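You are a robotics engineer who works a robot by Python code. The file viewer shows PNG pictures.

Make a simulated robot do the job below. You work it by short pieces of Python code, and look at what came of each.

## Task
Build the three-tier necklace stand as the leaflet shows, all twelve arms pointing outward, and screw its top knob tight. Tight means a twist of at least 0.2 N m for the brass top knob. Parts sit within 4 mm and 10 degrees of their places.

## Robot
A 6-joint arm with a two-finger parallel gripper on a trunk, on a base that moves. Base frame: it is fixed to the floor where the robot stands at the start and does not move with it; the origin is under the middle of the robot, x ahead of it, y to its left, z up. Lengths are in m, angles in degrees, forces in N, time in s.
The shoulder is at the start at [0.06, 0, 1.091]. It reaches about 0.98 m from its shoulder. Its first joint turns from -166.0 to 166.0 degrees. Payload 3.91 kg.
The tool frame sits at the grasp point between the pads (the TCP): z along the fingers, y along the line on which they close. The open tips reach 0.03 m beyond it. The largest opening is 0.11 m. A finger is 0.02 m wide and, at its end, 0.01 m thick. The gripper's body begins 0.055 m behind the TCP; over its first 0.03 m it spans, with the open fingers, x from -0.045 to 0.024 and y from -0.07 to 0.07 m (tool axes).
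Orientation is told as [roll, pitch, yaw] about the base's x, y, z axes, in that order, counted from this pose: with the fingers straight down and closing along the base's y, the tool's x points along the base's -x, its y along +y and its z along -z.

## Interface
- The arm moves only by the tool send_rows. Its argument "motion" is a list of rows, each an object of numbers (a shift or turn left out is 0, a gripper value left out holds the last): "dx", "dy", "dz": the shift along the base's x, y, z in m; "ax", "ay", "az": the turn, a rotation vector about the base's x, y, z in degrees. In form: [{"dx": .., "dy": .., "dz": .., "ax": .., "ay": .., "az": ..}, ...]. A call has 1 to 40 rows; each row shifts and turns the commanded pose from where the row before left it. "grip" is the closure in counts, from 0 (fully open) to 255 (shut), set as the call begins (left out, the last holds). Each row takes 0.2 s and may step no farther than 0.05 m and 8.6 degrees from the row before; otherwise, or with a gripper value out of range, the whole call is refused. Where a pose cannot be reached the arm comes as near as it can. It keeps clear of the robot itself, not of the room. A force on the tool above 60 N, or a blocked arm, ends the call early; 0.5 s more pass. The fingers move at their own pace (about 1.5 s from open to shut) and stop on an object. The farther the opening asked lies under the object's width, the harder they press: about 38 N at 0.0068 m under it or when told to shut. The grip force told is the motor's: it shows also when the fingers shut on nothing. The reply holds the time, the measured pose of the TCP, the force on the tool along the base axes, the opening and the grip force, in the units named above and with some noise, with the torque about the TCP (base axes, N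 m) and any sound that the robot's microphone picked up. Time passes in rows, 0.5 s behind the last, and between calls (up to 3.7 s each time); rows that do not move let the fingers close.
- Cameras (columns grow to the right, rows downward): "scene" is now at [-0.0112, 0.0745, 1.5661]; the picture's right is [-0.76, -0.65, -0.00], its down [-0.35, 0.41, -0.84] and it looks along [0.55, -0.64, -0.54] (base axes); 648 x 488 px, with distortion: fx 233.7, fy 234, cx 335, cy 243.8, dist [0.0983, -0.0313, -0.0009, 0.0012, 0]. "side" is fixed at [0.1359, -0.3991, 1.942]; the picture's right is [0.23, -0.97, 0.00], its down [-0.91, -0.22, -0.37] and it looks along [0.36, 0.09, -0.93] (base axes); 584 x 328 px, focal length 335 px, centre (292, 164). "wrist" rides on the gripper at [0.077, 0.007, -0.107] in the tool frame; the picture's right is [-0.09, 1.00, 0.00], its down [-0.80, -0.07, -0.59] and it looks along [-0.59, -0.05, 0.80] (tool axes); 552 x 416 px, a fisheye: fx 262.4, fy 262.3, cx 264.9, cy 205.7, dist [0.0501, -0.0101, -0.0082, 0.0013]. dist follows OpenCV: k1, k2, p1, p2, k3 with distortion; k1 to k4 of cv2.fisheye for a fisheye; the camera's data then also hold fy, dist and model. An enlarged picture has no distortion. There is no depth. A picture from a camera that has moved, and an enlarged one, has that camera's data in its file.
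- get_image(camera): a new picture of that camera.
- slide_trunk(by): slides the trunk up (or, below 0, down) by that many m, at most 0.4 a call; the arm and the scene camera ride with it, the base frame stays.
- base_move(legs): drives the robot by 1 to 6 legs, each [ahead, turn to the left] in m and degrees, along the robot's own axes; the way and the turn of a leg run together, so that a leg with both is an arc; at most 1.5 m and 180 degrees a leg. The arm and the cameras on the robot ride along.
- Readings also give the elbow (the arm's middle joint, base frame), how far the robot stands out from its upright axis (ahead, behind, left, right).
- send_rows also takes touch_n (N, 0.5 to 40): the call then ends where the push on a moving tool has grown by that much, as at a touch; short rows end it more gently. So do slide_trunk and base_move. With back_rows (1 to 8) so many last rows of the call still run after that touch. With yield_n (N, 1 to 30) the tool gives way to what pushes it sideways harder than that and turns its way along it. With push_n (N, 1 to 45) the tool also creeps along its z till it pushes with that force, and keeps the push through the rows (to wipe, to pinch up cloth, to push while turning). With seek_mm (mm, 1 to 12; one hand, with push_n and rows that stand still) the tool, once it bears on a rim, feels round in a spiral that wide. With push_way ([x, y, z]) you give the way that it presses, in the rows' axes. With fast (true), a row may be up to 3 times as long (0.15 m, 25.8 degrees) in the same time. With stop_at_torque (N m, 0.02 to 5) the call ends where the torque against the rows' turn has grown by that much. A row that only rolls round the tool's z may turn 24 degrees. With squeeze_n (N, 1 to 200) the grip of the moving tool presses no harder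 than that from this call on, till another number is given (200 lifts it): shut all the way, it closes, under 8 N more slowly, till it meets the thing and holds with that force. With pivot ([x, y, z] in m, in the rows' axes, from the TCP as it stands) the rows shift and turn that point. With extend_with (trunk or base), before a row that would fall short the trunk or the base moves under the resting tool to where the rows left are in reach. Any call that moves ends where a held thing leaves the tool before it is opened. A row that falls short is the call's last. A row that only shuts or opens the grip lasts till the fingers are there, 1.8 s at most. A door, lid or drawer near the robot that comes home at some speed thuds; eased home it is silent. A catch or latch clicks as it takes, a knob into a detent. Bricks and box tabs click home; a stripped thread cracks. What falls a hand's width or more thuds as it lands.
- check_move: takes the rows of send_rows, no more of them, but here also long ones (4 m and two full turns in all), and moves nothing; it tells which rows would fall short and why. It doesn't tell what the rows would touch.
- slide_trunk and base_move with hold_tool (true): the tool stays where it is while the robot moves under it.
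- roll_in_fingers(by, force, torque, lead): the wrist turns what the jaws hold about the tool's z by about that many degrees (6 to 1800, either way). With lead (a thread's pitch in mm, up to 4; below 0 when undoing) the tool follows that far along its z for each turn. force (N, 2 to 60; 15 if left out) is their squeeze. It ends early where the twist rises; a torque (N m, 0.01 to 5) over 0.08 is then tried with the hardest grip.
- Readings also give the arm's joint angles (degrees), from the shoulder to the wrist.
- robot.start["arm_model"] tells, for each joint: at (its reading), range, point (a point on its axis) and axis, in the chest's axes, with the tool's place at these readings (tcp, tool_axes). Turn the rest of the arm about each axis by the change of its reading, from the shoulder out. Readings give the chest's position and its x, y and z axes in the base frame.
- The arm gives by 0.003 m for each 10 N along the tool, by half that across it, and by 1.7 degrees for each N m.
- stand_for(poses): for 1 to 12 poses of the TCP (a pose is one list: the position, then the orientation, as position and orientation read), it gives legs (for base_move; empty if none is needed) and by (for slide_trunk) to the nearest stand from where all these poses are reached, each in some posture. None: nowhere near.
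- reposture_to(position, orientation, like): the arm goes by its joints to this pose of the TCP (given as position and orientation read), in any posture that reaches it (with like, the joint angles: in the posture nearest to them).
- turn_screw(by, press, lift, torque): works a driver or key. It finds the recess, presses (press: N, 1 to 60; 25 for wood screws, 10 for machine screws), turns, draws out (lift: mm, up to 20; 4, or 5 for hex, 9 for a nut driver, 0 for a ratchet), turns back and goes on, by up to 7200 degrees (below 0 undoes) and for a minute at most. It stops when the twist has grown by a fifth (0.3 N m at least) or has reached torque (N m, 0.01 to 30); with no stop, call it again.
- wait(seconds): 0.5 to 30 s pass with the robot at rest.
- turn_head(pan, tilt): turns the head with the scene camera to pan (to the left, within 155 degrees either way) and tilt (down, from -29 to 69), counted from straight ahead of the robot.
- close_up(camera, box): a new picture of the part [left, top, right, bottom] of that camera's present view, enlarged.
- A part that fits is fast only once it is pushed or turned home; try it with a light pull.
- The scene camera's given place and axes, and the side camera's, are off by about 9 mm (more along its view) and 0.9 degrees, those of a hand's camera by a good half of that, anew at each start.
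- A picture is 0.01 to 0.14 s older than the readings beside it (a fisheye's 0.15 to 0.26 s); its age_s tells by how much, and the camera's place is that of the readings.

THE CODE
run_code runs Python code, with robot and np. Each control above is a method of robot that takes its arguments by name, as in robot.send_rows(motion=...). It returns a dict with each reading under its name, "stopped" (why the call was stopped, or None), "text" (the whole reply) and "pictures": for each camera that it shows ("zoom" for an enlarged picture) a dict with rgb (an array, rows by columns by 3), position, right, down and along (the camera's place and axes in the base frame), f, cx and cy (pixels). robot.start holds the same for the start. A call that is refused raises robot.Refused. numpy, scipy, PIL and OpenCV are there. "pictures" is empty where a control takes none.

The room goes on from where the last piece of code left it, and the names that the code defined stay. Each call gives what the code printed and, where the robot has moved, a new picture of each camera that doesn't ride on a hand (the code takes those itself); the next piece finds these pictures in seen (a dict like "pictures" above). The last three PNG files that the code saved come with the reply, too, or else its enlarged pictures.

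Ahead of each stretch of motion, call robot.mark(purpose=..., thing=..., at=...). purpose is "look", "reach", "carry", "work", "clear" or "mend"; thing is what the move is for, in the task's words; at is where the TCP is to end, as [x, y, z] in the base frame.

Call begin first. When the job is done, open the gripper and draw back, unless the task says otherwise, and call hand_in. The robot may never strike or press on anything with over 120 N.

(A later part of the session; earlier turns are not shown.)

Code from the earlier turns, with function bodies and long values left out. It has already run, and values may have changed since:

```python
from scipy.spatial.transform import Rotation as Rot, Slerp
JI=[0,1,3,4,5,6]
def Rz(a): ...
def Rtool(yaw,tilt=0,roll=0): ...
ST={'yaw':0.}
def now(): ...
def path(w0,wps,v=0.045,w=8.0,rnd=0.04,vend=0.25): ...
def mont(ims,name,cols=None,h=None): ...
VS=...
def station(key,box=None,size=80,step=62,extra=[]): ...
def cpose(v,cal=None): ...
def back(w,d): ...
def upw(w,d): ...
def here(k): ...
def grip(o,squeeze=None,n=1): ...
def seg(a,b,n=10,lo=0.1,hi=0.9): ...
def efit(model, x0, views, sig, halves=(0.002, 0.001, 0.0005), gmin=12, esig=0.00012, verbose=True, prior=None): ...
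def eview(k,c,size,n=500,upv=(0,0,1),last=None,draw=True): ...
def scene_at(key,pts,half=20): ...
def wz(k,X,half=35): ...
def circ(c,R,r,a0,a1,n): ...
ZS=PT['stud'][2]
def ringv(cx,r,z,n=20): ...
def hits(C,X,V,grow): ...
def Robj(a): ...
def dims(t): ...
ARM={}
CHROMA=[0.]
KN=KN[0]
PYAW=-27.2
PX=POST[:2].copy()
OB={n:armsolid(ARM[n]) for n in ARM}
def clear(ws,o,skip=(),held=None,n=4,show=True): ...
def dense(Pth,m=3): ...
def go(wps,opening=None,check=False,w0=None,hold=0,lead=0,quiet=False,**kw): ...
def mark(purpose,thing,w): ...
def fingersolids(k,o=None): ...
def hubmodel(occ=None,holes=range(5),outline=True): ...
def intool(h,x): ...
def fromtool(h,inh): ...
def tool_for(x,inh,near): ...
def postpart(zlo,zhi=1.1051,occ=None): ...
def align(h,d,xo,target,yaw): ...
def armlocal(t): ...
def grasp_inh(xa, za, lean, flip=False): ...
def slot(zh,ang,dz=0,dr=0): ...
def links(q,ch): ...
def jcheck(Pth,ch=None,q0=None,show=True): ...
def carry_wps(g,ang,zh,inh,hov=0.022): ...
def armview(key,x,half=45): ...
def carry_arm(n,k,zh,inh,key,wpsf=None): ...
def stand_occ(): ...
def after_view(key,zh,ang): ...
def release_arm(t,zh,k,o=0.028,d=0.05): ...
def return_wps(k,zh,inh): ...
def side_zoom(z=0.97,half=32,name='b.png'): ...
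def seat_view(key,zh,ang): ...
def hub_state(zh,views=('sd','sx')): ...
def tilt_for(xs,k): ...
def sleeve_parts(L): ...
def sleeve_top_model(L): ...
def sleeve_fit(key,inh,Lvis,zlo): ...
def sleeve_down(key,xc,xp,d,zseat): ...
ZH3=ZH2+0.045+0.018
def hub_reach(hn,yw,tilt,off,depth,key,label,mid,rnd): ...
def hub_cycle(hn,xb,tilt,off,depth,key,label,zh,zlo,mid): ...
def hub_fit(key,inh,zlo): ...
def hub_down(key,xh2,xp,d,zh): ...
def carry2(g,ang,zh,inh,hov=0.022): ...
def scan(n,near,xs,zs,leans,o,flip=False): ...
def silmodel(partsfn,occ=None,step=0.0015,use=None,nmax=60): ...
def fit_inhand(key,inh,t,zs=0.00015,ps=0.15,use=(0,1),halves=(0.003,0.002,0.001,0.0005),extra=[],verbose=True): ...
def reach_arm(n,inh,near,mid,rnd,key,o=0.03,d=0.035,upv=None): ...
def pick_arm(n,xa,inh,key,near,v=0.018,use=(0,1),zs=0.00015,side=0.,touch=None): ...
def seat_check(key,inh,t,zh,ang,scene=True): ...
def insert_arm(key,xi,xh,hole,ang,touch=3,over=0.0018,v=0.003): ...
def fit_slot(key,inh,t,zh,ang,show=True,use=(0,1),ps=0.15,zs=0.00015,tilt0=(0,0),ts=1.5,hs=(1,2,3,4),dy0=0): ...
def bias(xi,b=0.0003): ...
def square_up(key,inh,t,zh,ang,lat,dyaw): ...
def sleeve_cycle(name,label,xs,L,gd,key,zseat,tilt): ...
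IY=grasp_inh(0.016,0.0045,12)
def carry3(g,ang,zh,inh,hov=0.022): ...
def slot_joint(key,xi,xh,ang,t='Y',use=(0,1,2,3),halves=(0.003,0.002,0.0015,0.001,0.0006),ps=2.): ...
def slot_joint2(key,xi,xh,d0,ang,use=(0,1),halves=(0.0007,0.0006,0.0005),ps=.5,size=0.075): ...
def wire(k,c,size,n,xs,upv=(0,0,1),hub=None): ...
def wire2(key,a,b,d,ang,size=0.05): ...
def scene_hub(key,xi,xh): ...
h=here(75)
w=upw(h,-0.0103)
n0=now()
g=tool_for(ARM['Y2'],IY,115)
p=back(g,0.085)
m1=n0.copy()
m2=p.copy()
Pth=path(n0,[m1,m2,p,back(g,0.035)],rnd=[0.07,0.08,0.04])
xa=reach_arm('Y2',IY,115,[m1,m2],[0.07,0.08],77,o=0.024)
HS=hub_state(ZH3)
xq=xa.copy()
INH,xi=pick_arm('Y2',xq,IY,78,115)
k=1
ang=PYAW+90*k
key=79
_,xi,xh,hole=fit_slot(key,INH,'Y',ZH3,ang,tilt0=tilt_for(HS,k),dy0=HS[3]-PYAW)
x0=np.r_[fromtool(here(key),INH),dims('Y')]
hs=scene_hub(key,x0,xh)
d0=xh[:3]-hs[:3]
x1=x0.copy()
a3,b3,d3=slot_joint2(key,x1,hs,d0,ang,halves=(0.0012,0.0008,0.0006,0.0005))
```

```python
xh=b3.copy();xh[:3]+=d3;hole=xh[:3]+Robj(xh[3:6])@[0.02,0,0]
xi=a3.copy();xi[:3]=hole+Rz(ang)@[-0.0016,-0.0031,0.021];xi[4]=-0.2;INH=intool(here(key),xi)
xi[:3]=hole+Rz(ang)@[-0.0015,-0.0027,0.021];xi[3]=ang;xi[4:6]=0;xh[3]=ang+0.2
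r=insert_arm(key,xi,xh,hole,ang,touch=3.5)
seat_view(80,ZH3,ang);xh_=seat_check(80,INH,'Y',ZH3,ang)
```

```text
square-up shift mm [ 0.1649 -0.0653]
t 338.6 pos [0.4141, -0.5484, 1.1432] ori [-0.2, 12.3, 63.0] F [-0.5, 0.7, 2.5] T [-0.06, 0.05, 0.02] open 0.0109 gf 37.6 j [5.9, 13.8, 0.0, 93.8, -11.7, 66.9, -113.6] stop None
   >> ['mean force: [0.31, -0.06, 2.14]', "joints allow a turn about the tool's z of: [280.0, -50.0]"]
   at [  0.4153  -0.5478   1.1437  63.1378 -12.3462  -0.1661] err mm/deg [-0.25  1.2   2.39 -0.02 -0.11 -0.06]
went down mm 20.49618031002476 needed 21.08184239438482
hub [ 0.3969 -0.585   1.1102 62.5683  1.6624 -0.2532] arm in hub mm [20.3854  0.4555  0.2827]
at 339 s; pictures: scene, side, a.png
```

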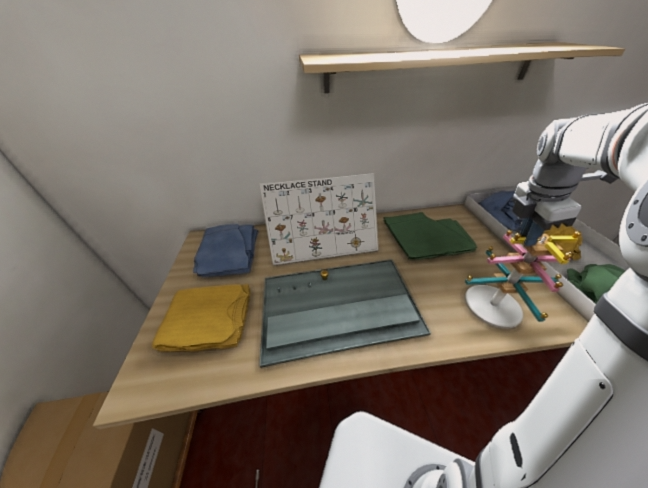

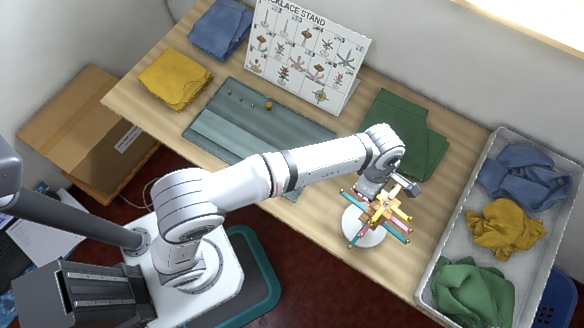

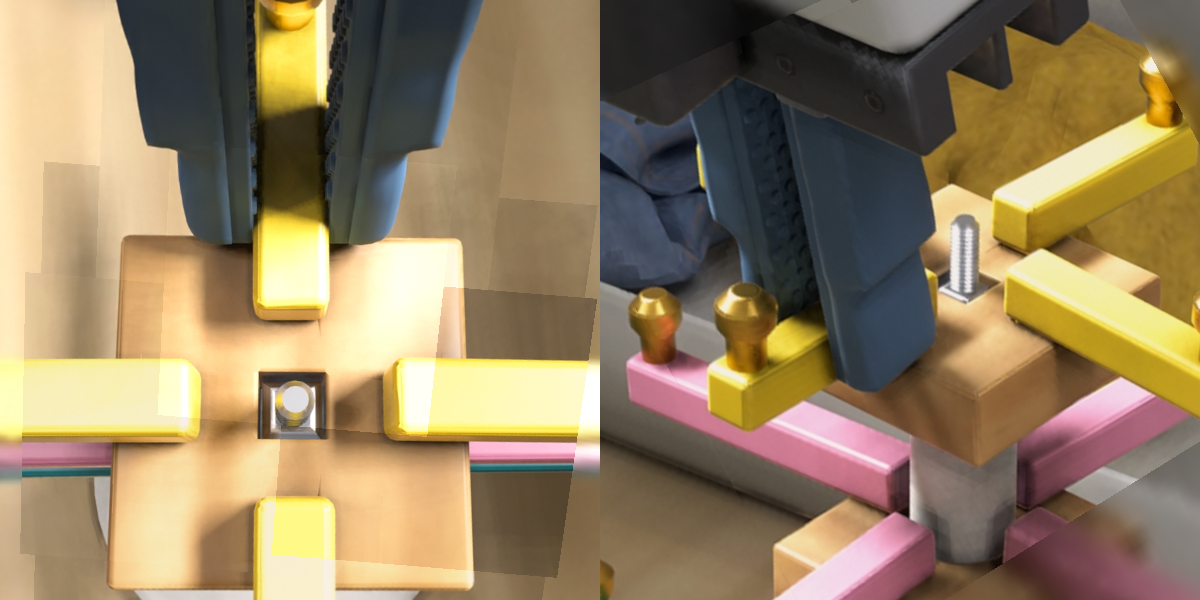

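```python
v=scene_at('sk',[np.array(KN)-[0,0,.014]],half=8)
z=robot.close_up(camera='scene',box=[262,222,382,272])['pictures']['zoom']['rgb']
from PIL import Image
Image.fromarray(z).resize((z.shape[1]*2,z.shape[0]*2)).save('c.png')
mont([eview('sk',np.array(KN)-[0,0,.014],0.05,800,draw=False)],'b.png')
```

```text
at 339 s; pictures: c.png, b.png
```

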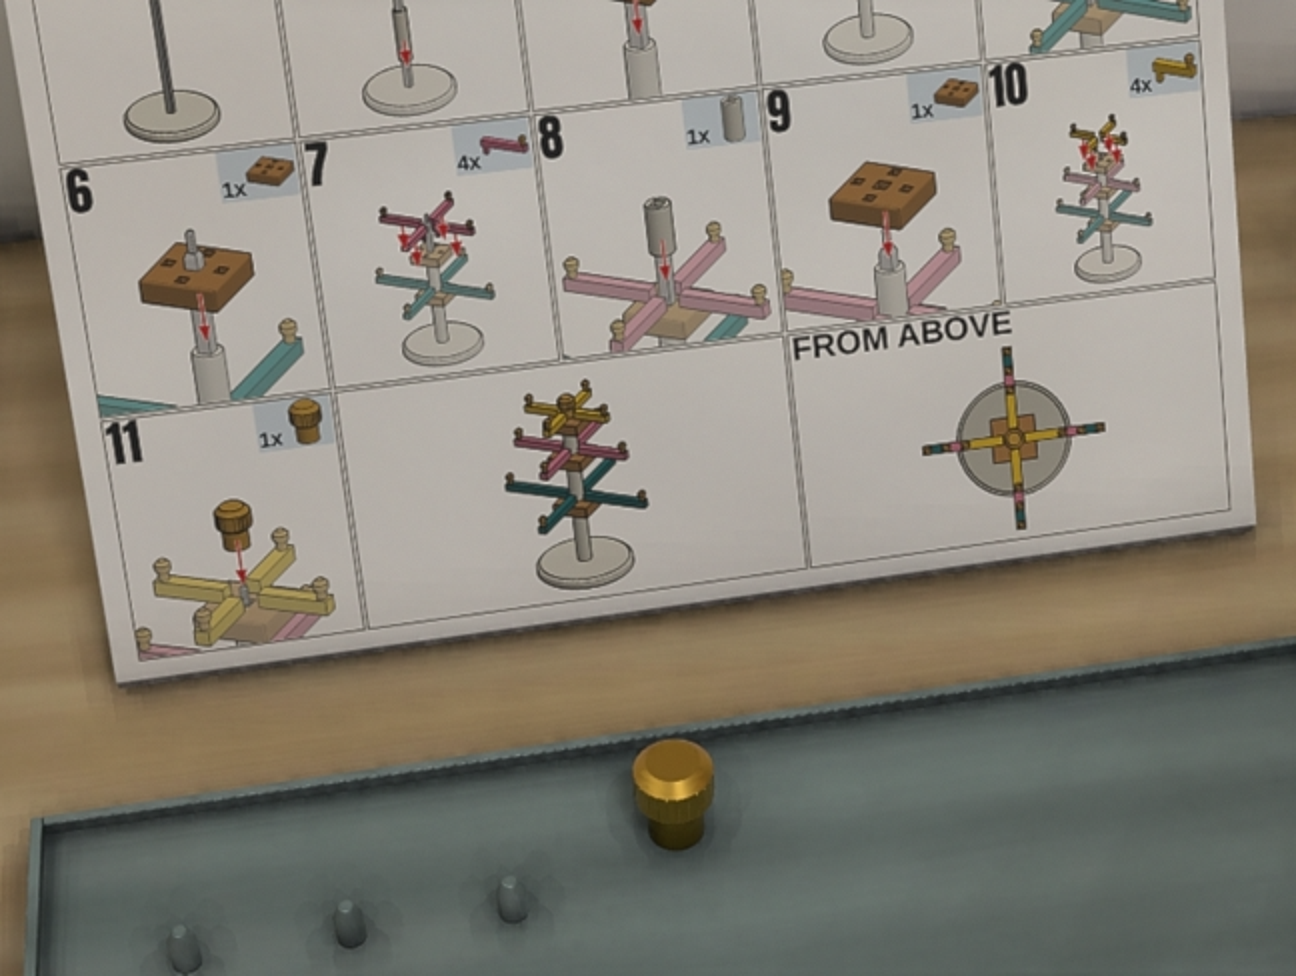

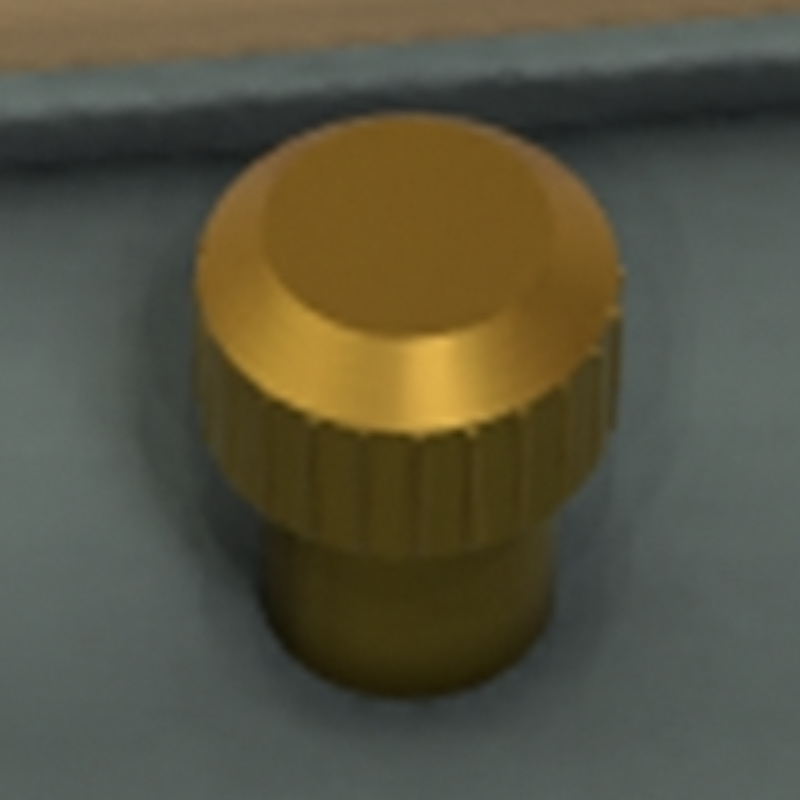

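```python
def knobmodel(occ=None,cone=True):
    cache={}
    def E_(x,k):
        c=x[:3];R=Rot.from_rotvec([x[3],x[4],0],degrees=True).as_matrix();rs,Rh,rt,h1,h2,h3=x[5:11];C=cpose(VS[k])[0];Cl=R.T@(C-c);az=np.degrees(np.arctan2(Cl[1],Cl[0]));out=[];z=R[:,2];tag=[]
        out.append(circ(c+z*h3,R,rt,az-180,az+170,36))
        out.append(circ(c+z*h2,R,Rh,az-115,az+115,26))
        out.append(circ(c+z*h1,R,Rh,az-70,az+70,16))
        n=sum(len(o) for o in out)
        out.append(circ(c,R,rs,az-75,az+75,20))
        be=np.arccos(rs/np.hypot(*Cl[:2]))
        for s in (1,-1):
            a=np.radians(az)+s*be;p=c+rs*(np.cos(a)*R[:,0]+np.sin(a)*R[:,1]);out.append(seg(p+z*0.001,p+z*h1,14,0,1))
        return np.vstack(out),n,np.vstack([ringv(0,Rh,h1),ringv(0,Rh,h2),ringv(0,rt,h3)])@R.T+c
    def m(x,k,xr):
        key=(k,xr.tobytes())
        if key not in cache:
            E,n,Hd=E_(xr,k);ok=np.ones(len(E),bool);C=cpose(VS[k])[0]
            hh,t0=hits(C,E[n:,:3],Hd,0.0005);ok[n:]&=~(hh&(t0<1))
            for V in (occ(k) if occ else []):
                hh,t0=hits(C,E[:,:3],V,0.001);ok&=~(hh&(t0<1))
            cache[key]=ok
        return E_(x,k)[0][cache[key]]
    return m
CHROMA[0]=0.5
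KD=[.009,.013,.009,.018,.030,.035]
x0=np.r_[KN[0],KN[1],0.8445,0,0,KD]
xs=efit(knobmodel(),x0,['sk'],[.003,.003,.0002,.01,.01]+[.001]*6,halves=(0.003,0.002,0.001,0.0006));L0=efit.last
im=[eview('sk',xs[:3]+[0,0,.018],0.05,600,last=L0)]
for kk in (72,73):
    x1=xs.copy();x1[:2]+=[-0.002,0.0015];x1[2]+=0.001
    xw=efit(knobmodel(),x1,[kk],[.003,.003,.002,.01,.01]+[.0001]*6,halves=(0.004,0.003,0.002,0.001,0.0006));im.append(eview(kk,xw[:3]+[0,0,.018],0.05,600))
mont(im,'a.png')
```

```text
fit [ 0.745  -0.1734  0.8445 -0.0003  0.0001  0.0092  0.0131  0.0095  0.0184  0.0301  0.0343] 
 sd [0.0002 0.0001 0.0002 0.01   0.01   0.0001 0.     0.0006 0.0003 0.0002 0.0007]  n,med mm [('sk', 40, 0.038)]
fit [ 0.7435 -0.1711  0.8432 -0.0013  0.0004  0.0094  0.0131  0.0091  0.0184  0.0301  0.0343] 
 sd [0.     0.0003 0.0008 0.01   0.01   0.0001 0.0001 0.     0.0001 0.0001 0.0001]  n,med mm [(72, 55, 0.035)]
fit [ 0.7432 -0.1736  0.8522 -0.0003  0.0001  0.0092  0.0132  0.0096  0.0184  0.0301  0.0343] 
 sd [0.0001 0.0003 0.0008 0.01   0.01   0.0001 0.0001 0.0001 0.0001 0.0001 0.0001]  n,med mm [(73, 30, 0.056)]
at 339 s; pictures: a.png
```

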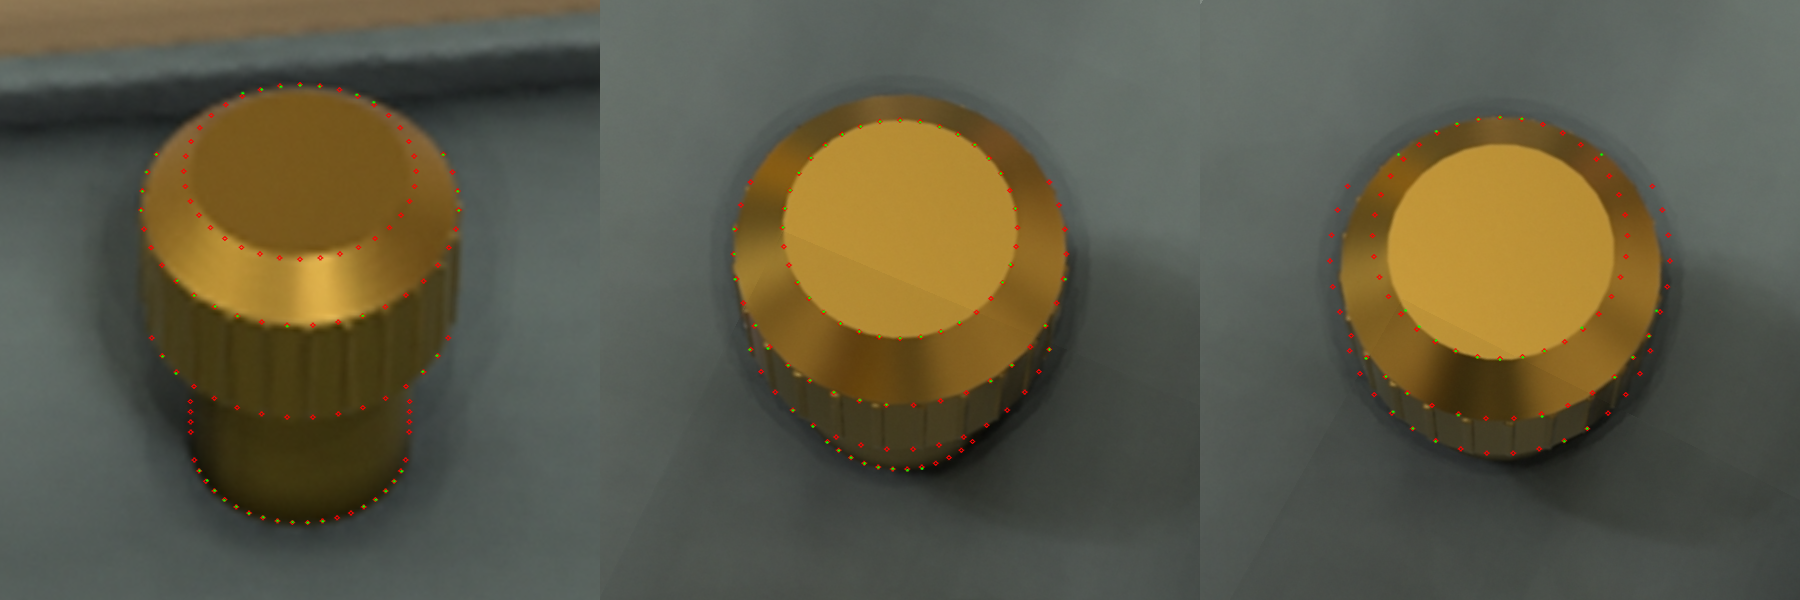

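```python
KD=[.0091,.0131,.0091,.0183,.0301,.0345]
KX=np.r_[0.7438,-0.1722,0.8445,0,0,KD]
def knobsolid(x):
    R=Rot.from_rotvec([x[3],x[4],0],degrees=True).as_matrix();rs,Rh,rt,h1,h2,h3=x[5:11]
    return [V@R.T+x[:3] for V in (np.vstack([ringv(0,rs,0),ringv(0,rs,h1)]),np.vstack([ringv(0,Rh,h1),ringv(0,Rh,h2),ringv(0,rt,h3)]))]
OB['knob']=knobsolid(KX)
q0=np.array(ST['r']['joint angles'])[JI];n0=back(now(),0.05)
for yw in (-18,0,20,45,72,100,115):
    g=np.r_[KX[:2],KX[2]+0.017+0.03,yw,0,0];print(yw);clear([g,upw(g,.03),upw(g,.08)],0.04,skip=('knob',))
print(OB['leaflet'][0])
for yw in (80,90,100):
    w=np.r_[PX,1.125+0.047,yw,0,0];Pth=path(n0,[upw(w,0.02),w,w-np.r_[0,0,0,300,0,0]],rnd=0.001);Q=jcheck(Pth,q0=q0);print(Q[-1])
```

```text
-18
  clear: f+-floor 16.7@0, f--floor 16.7@0, f+-pins 23.8@0, f+-rimB 27.1@0
0
  clear: f+-floor 16.7@0, f--floor 16.7@0, f--rimB 18.7@0, f+-pins 24.7@0
20
  clear: f--rimB 11.1@0, f+-floor 16.7@0, f--floor 16.7@0, f+-pins 23.7@0
45
  clear: f--rimB 10.0@0, f+-floor 16.7@0, f--floor 16.7@0, f+-pins 25.4@0
72
  clear: f--rimB 10.0@0, f+-floor 16.7@0, f--floor 16.7@0, f+-pins 39.4@0
100
  clear: f--rimB 10.0@0, f+-floor 16.7@0, f--floor 16.7@0, f--pins 45.0@0
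115
  clear: f--rimB 10.0@0, f+-floor 16.7@0, f--floor 16.7@0, f--pins 38.8@0
[[ 0.7654 -0.4405  0.842 ]
 [ 0.9015 -0.0116  0.842 ]
 [ 0.8645 -0.472   0.842 ]
 [ 1.0006 -0.043   0.842 ]
 [ 0.9191 -0.4893  1.12  ]
 [ 1.0551 -0.0603  1.12  ]
 [ 1.0182 -0.5207  1.12  ]
 [ 1.1543 -0.0918  1.12  ]]
  n 44 jmin [   5.   12.   78.  -11.   74. -143.] jmax [ 14.  20.  89.   0.  82. 157.] maxstep [ 3.  3.  4.  4.  3. 10.] err 0.0000 forearm-post 0.192
[ 13.8908  20.0917  79.7872   0.005   80.1142 157.365 ]
  n 45 jmin [   5.   12.   77.  -11.   74. -153.] jmax [ 14.  20.  89.   0.  83. 147.] maxstep [ 2.  3.  3.  3.  3. 10.] err 0.0000 forearm-post 0.192
[ 13.8926  20.0933  79.7849   0.0063  80.1168 147.363 ]
  n 46 jmin [   5.   12.   77.  -11.   74. -162.] jmax [ 14.  20.  89.   0.  83. 137.] maxstep [ 2.  2.  3.  3.  3. 10.] err 0.0000 forearm-post 0.192
[ 13.8942  20.0953  79.782    0.0073  80.1197 137.3613]
at 339 s; pictures: none, as the robot has not moved
```

```python
release_arm('Y',ZH3,1,o=0.024,d=0.05)
n0=now();GK=np.r_[KX[:2],KX[2]+0.017+0.03,90,0,0]
m1=np.r_[0.53,-0.44,1.17,72,-7,0];wps=[m1,upw(GK,0.10),upw(GK,0.032)];rnd=[0.08,0.05]
Pth=path(n0,wps,rnd=rnd);Q=jcheck(Pth,q0=np.array(ST['r']['joint angles'])[JI]);c=clear(dense(Pth,2),0.04);assert c>0.004
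mark('reach','brass top knob',GK);r=go(wps,w0=n0,rnd=rnd,opening=0.04,hold=2)
key=81;v=station(key);v['o']=r['opening'];wz(key,KX[:3]+[0,0,.02],45);wz(key,KX[:3]+[0,0,.035],70)
scene_at('s81',[KX[:3]+[0,0,.03]],half=12)
CHROMA[0]=0.5
xk=efit(knobmodel(fingersolids),KX,[key],[.002,.002,.001,.01,.01]+[.0001]*6,halves=(0.003,0.002,0.001,0.0006))
mont([eview(key,xk[:3]+[0,0,.025],0.07,800,upv=(0,1,0)),eview('s81',xk[:3]+[0,0,.035],0.09,800,draw=False)],'a.png')
side_zoom(ZH3,25)
```

```text
n 17 jmin [ -42.   12.   86.  -11.   52. -114.] jmax [  5.  40.  94.  -0.  74. -96.] maxstep [4. 4. 3. 1. 3. 2.] err 0.0000 forearm-post 0.224
  clear: f--knob 17.7@34, f+-knob 17.7@34, f+-onY1 18.0@4, f--onY1 20.1@2
t 344.6 pos [0.744, -0.1724, 0.9245] ori [0.2, -0.2, 89.6] F [-0.4, -0.4, -0.1] T [-0.02, 0.0, -0.02] open 0.0397 gf 0.1 j [-42.1, 39.7, 0.0, 87.8, 0.2, 52.8, -96.3] stop None
   >> ['mean force: [-0.14, 0.36, -0.25]', "joints allow a turn about the tool's z of: [270.0, -70.0]"]
   at [ 0.744  -0.1722  0.9231 89.6674  0.066   0.2081] err mm/deg [ 0.16 -0.02 -0.44 -0.33  0.07  0.21]
fit [ 0.7437 -0.1727  0.8447 -0.0006 -0.0002  0.0093  0.013   0.009   0.0183  0.0302  0.0344] 
 sd [0.     0.0003 0.0006 0.01   0.01   0.0001 0.0001 0.0001 0.0001 0.0001 0.0001]  n,med mm [(81, 52, 0.045)]
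at 345 s; pictures: scene, side, a.png, b.png
```

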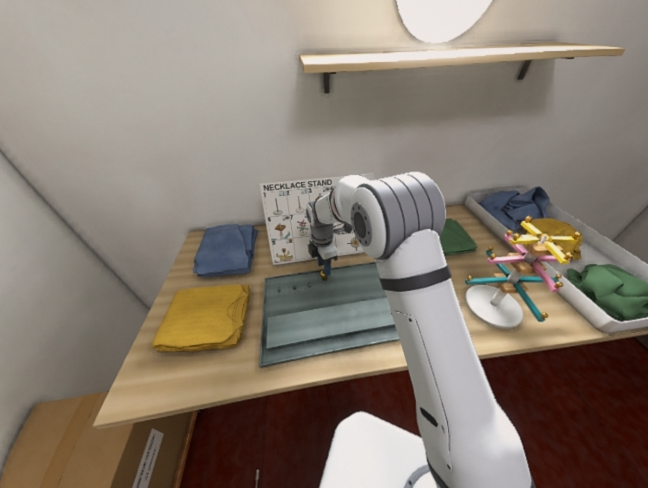

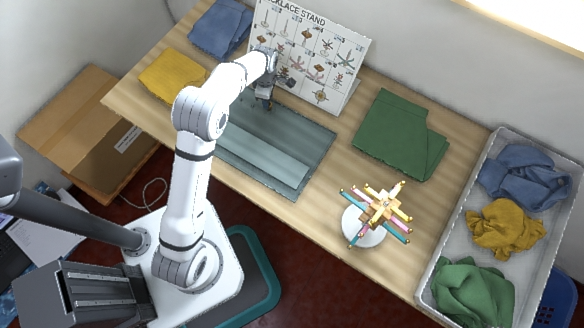

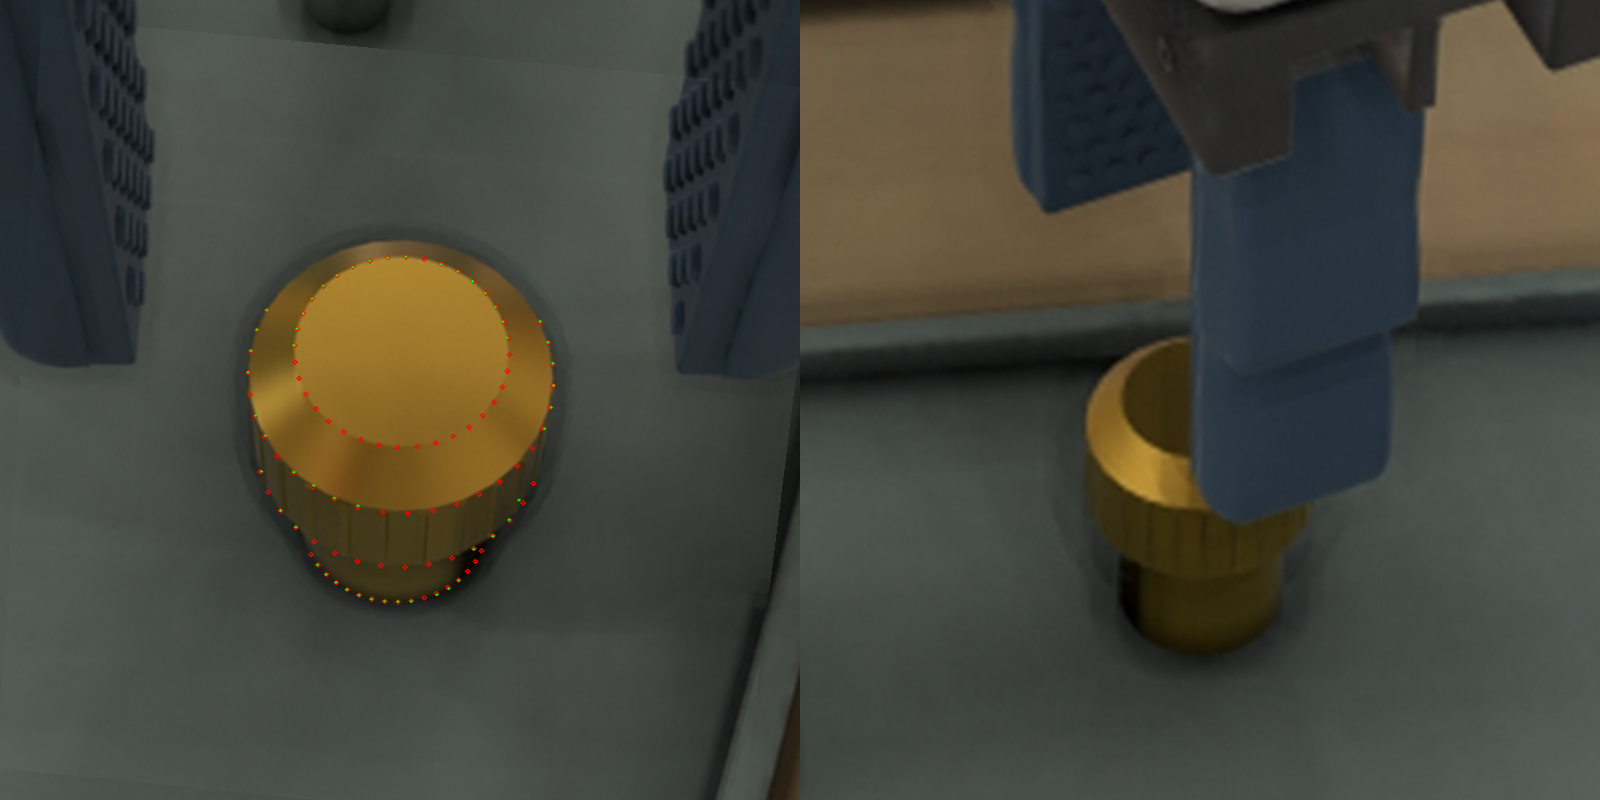

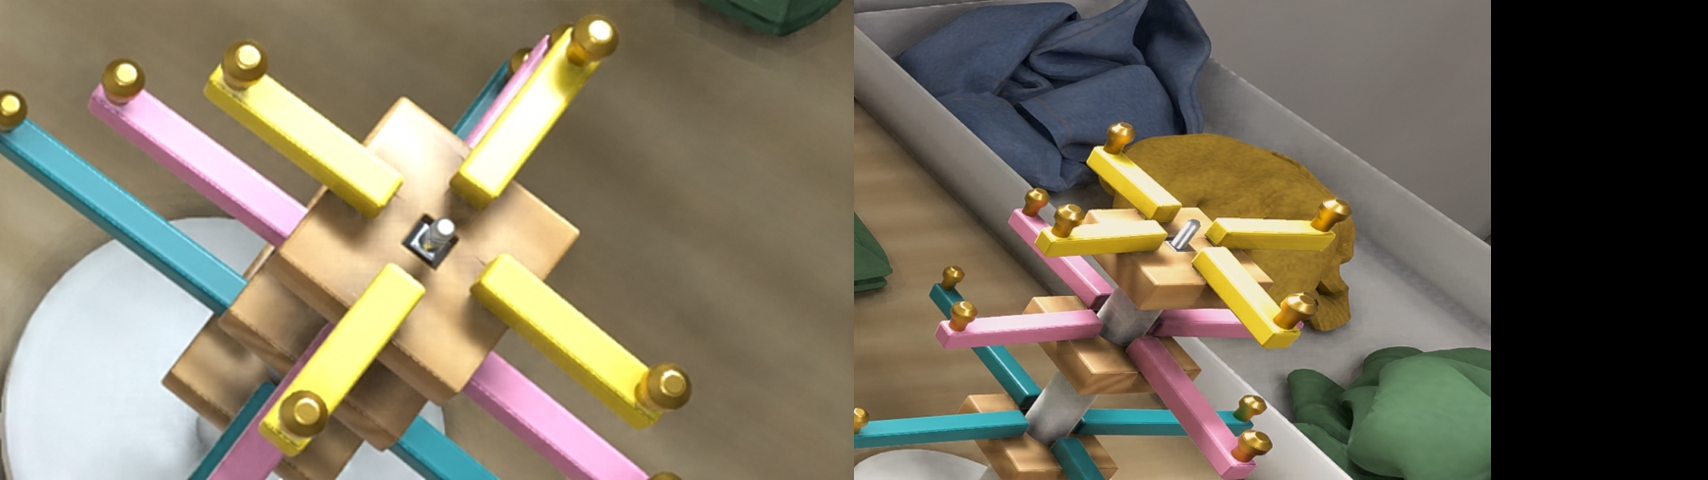

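```python
h=here(81);g=h.copy();g[2]=0.8447+0.0168+0.03;g[0]=0.7437
go([g],w0=h,v=0.016,vend=0.5,quiet=True)
r=grip(0)
key=82;v=station(key);v['o']=r['opening'];wz(key,KX[:3]+[0,0,.02],55)
scene_at('s82',[KX[:3]+[0,0,.025]],half=12)
xk2=efit(knobmodel(fingersolids),xk,[key],[.002,.002,.0003,.01,.01]+[.00002]*6,halves=(0.002,0.001,0.0006))
h=here(key);print(h,'knob in tool mm',Rtool(*h[3:]).T@(xk2[:3]-h[:3])*1e3)
mont([eview(key,xk[:3]+[0,0,.025],0.07,800,upv=(0,1,0)),eview('s82',xk[:3]+[0,0,.025],0.07,800,draw=False)],'a.png')
```

```text
t 346.4 pos [0.7444, -0.1737, 0.8916] ori [0.3, -0.2, 89.6] F [0.6, 0.7, 0.0] T [-0.01, -0.01, -0.04] open 0.0247 gf 38.5 j [-42.1, 42.3, 0.0, 88.6, 0.3, 49.4, -96.4] stop None
   >> ['mean force: [0.09, -0.16, 0.12]', "joints allow a turn about the tool's z of: [270.0, -70.0]"]
fit [ 0.7448 -0.1715  0.8445 -0.0011 -0.0001  0.0093  0.013   0.009   0.0183  0.0302  0.0344] 
 sd [0.     0.0001 0.0002 0.01   0.01   0.     0.     0.     0.     0.     0.    ]  n,med mm [(82, 48, 0.032)]
[ 0.7449 -0.1713  0.8917 89.625   0.1622  0.1728] knob in tool mm [ 0.2513 -0.0176 47.181 ]
at 346 s; pictures: scene, side, a.png
```

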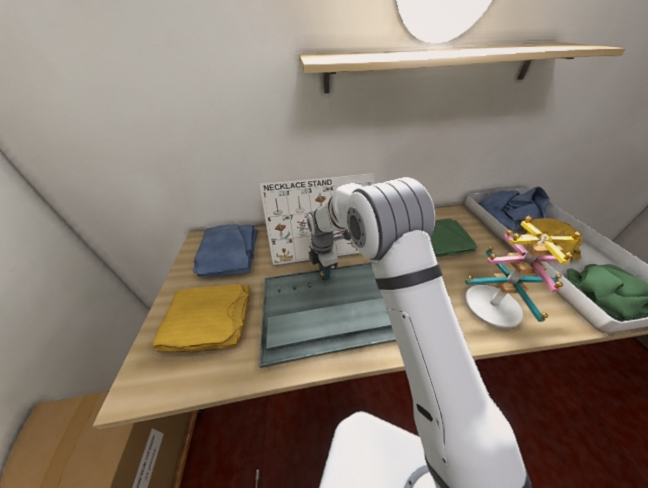

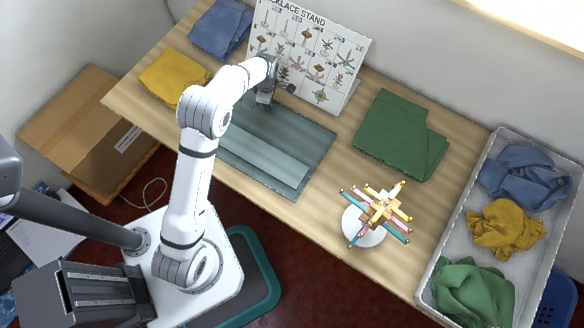

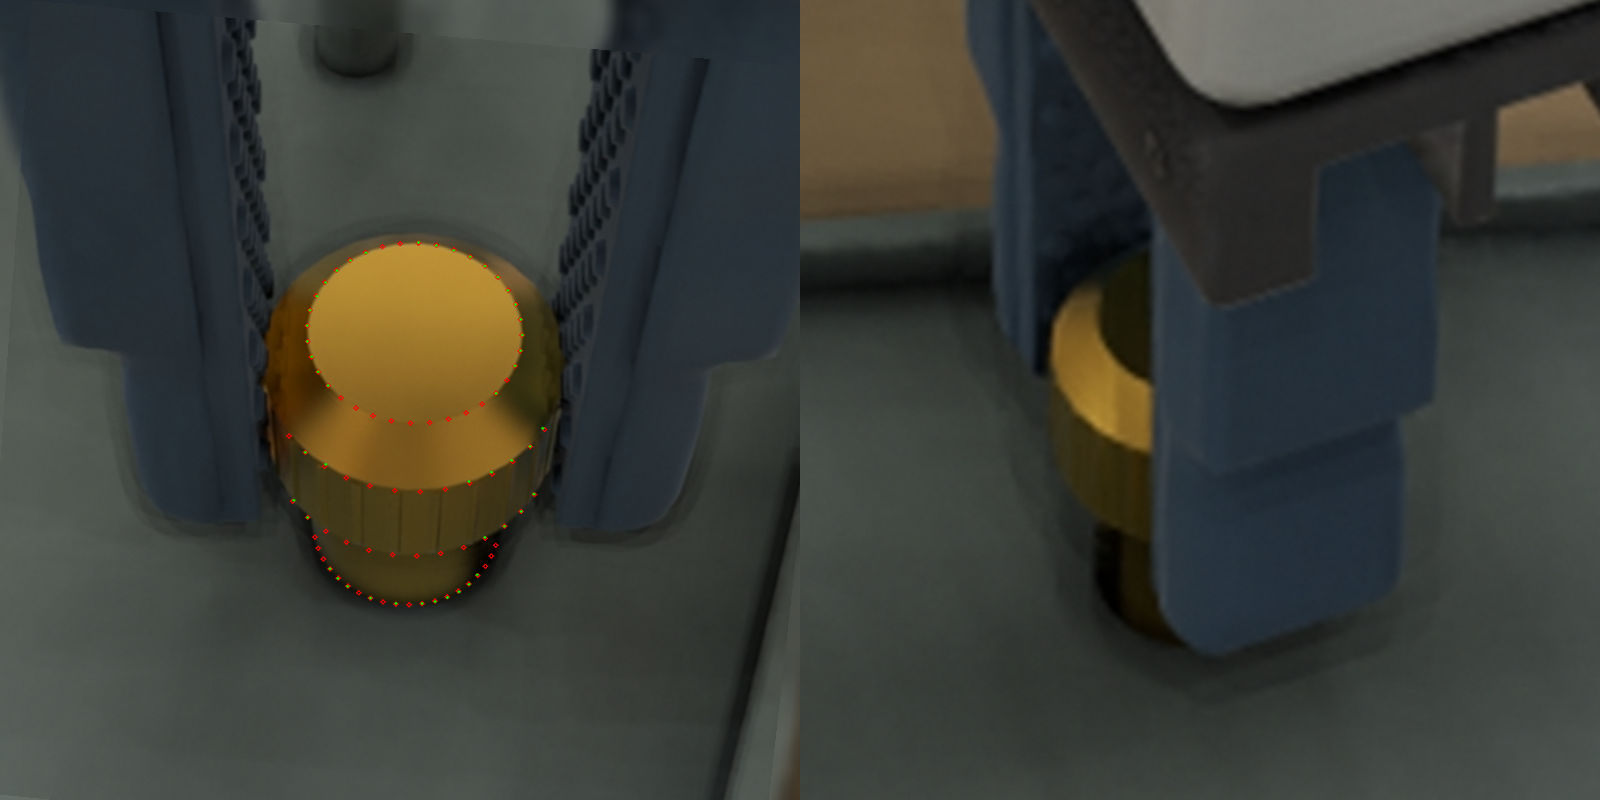

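```python
KIN=Rtool(*h[3:]).T@(xk2[:3]-h[:3]);OB.pop('knob',None)
held=np.vstack([(V-h[:3])@Rtool(*h[3:]) for V in knobsolid(xk2)])
n0=now();H=np.r_[PX+[0.0008,-0.0015],ZS+0.0055+KIN[2],90,0,0]
dv=(n0[:2]-H[:2]);dv/=np.linalg.norm(dv)
far=upw(H,0.032);far[:2]+=dv*0.11;a=upw(H,0.036);a[:2]+=dv*0.006
wps=[upw(n0,0.07),far,a,H];rnd=[.03,.07,.022]
Pth=path(n0,wps,rnd=rnd);Q=jcheck(Pth,q0=np.array(ST['r']['joint angles'])[JI]);c=clear(dense(Pth,2)[4:],0.025,held=held);assert c>0.003
mark('carry','brass top knob',upw(H,-0.008));r=go(wps,w0=n0,rnd=rnd,hold=3)
key=83;v=station(key);v['o']=r['opening'];wz(key,[*PX,ZH3],65);wz(key,[*PX,ZS+.015],55);wz(key,[*PX,ZS-.003],30)
scene_at('s83',[[*PX,ZS+.008]],half=14)
mont([eview(key,[*PX,ZS+.005],0.09,900,upv=(0,1,0),draw=False),eview('s83',[*PX,ZS+.008],0.08,900,draw=False)],'a.png')
```

```text
n 19 jmin [ -42.   14.   75.   -0.   49. -153.] jmax [ 14.  42.  96.   0.  85. -96.] maxstep [5. 4. 4. 0. 3. 5.] err 0.0000 forearm-post 0.198
  clear: held-post 5.1@34, held-onY-2 8.6@34, held-onY-1 8.6@34, held-onY1 8.6@34
t 350.9 pos [0.3959, -0.5914, 1.1771] ori [0.2, 0.0, 90.0] F [0.1, 0.4, -1.2] T [-0.01, 0.01, -0.01] open 0.0247 gf 37.8 j [14.2, 20.5, 0.0, 78.3, 0.0, 81.3, -153.0] stop None
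   >> ['mean force: [-0.18, -0.13, -1.18]', "joints allow a turn about the tool's z of: [320.0, -20.0]"]
   at [ 0.3954 -0.5911  1.1758 90.1914  0.0295  0.0013] err mm/deg [-2.38 -1.97 -1.97  0.19  0.03  0.  ]
at 351 s; pictures: scene, side, a.png
```

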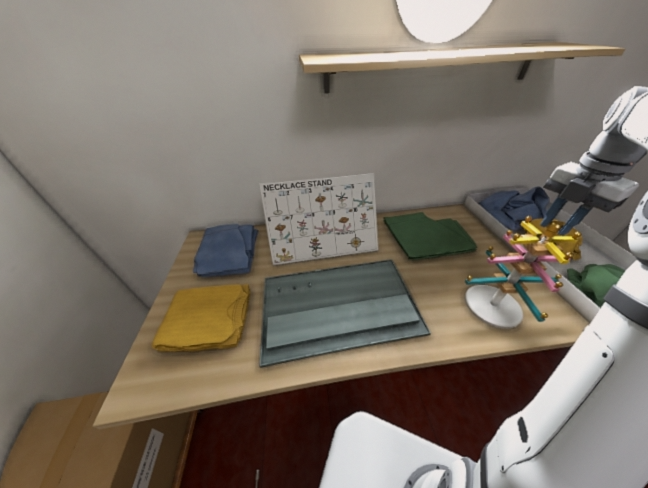

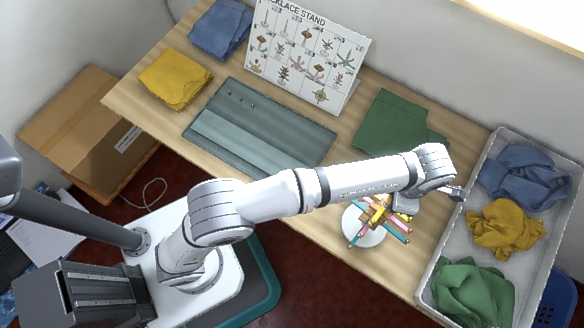

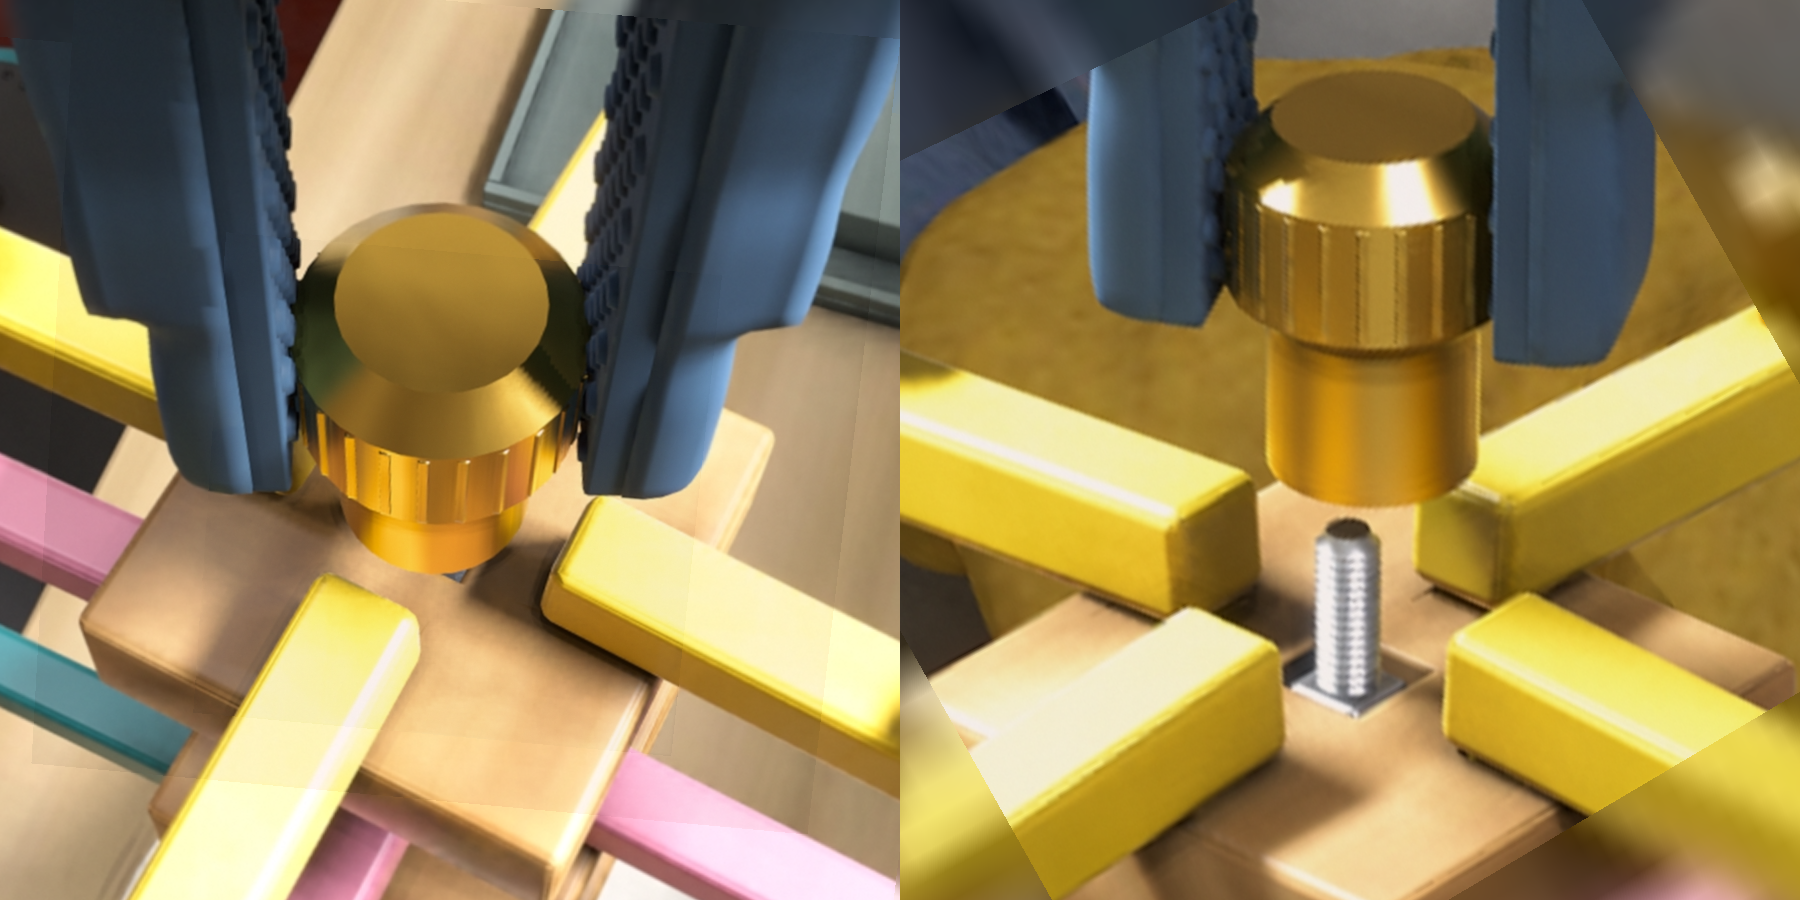

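```python
HS=hub_state(ZH3)
def studmodel(occ=None):
    cache={}
    def E_(x,k):
        c=x[:3];C=cpose(VS[k])[0];az=np.arctan2(*(C-c)[1::-1]);out=[];r=x[3]
        for s in (1,-1):
            p=c+r*np.array([np.cos(az+s*np.pi/2),np.sin(az+s*np.pi/2),0]);out.append(seg(p-[0,0,.0125],p-[0,0,.002],12,0,1))
        out.append(circ(c,np.eye(3),x[4],0,330,12))
        return np.vstack(out)
    def m(x,k,xr):
        key=(k,xr.tobytes())
        if key not in cache:
            E=E_(xr,k);ok=np.ones(len(E),bool)
            for V in (occ(k) if occ else []):
                hh,t0=hits(cpose(VS[k])[0],E[:,:3],V,0.0005);ok&=~(hh&(t0<1))
            cache[key]=ok
        return E_(x,k)[cache[key]]
    return m
def yarms(s=1.1): return [V.mean(0)+(V-V.mean(0))*s for kk in (0,1,-1,-2) for V in OB['onY%d'%kk]]
def knob_fit(key,xk0,d0=None,show=True,halves=(0.003,0.002,0.001,0.0006)):
    sk='s%d'%key;CHROMA[0]=0.7;FS=fingersolids(key);YA=yarms();KS=[V.mean(0)+(V-V.mean(0))*1.08 for V in knobsolid(xk0)]
    so=[V.mean(0)+(V-V.mean(0))*1.1 for V in stand_occ()]
    sh=[.00005,.00005,.00001,.00005,.0001]
    mh=hubmodel(lambda k:FS+YA+KS+so,holes=(0,))
    xs=efit(mh,HS,[sk],[.001,.001,.0002,.3,.3,.3]+sh,halves=(0.002,0.001,0.0006),verbose=False);Ls=efit.last
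    x0=xs.copy()
    if d0 is not None: x0[:3]+=d0
    xw=efit(mh,x0,[key],[.003,.003,.001,.3,.1,.1]+sh,halves=(0.004,0.003,0.002,0.001,0.0006),verbose=False);Lw=efit.last
    d=xw[:3]-xs[:3];print('hub scene',xs[:6],Ls['M'][0][1].sum(),'wrist',xw[:6],Lw['M'][0][1].sum(),'sd',Lw['sd'][:3]*1e3,'d',d*1e3)
    mk_=knobmodel(lambda k:FS+YA)
    kw=efit(mk_,xk0,[key],[.002,.002,.0003,.01,.01]+[.00002]*6,halves=(0.002,0.001,0.0006),verbose=False)
    x1=kw.copy();x1[:3]-=d
    ks=efit(mk_,x1,[sk],[.002,.002,.002,.01,.01]+[.00002]*6,halves=halves,verbose=False)
    n1=len(kw)
    def m(x,k,xr):
        E=np.vstack([mk_(x[:n1],k,xr[:n1].copy()),mh(x[n1:-3],k,xr[n1:-3].copy())]);E[:,:3]+=x[-3:] if k==key else 0;return E
    x=efit(m,np.r_[ks,xs,d],[key,sk],np.r_[[.002,.002,.002,.3,.3]+[.00003]*6,[.002,.002,.0005,.3,.3,.3]+sh,[.003]*3],halves=(0.0015,0.001,0.0006,0.0005),verbose=False);L=efit.last
    kj,hj,dj=x[:n1],x[n1:-3],x[-3:]
    print('knob-hub: wrist only',(kw[:3]-xw[:3])*1e3,'joint',(kj[:3]-hj[:3])*1e3,'tilt',kj[3:5],'d',dj*1e3,[m_[1].sum() for m_ in L['M']])
    if show: mont([eview(key,[*PX,ZS+.002],0.09,900,upv=-Rtool(*here(key)[3:])[:,0],last=L),eview(sk,[*PX,ZS+.002],0.1,900,last=L)],'a.png')
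    return kj,hj,dj
h=here(83);xk0=np.r_[h[:3]+Rtool(*h[3:])@KIN,0,0,xk2[5:]]
kj,hj,dj=knob_fit(83,xk0)
CHROMA[0]=0.3
st=efit(studmodel(),np.r_[hj[:2],hj[2]+0.015,0.003,0.0019],['s83'],[.001,.001,.0003,.0002,.0002],halves=(0.001,0.0007,0.0004))
print('stud-hub',(st[:3]-hj[:3])*1e3);mont([eview('s83',st[:3]-[0,0,.005],0.03,700)],'b.png')
```

```text
hub state [  0.3971  -0.5878   1.1101 -27.3594   0.0195   0.1534]
hub scene [  0.3968  -0.5873   1.1101 -27.414   -0.0573   0.2427] 11 wrist [  0.3964  -0.5852   1.109  -27.3442  -0.0543   0.2459] 12 sd [0.0554 0.1391 0.3371] d [-0.3542  2.1094 -1.039 ]
knob-hub: wrist only [-1.0246 -5.9453 19.4705] joint [-0.8001 -5.9539 19.4681] tilt [-0.3703 -0.275 ] d [-0.7283  2.7504 -1.1384] [np.int64(64), np.int64(58)]
fit [ 0.3973 -0.588   1.1248  0.0029  0.0019] 
 sd [0.0001 0.0005 0.0003 0.     0.0001]  n,med mm [('s83', 28, 0.016)]
stud-hub [ 0.174  -0.1033 15.0213]
at 351 s; pictures: a.png, b.png
```

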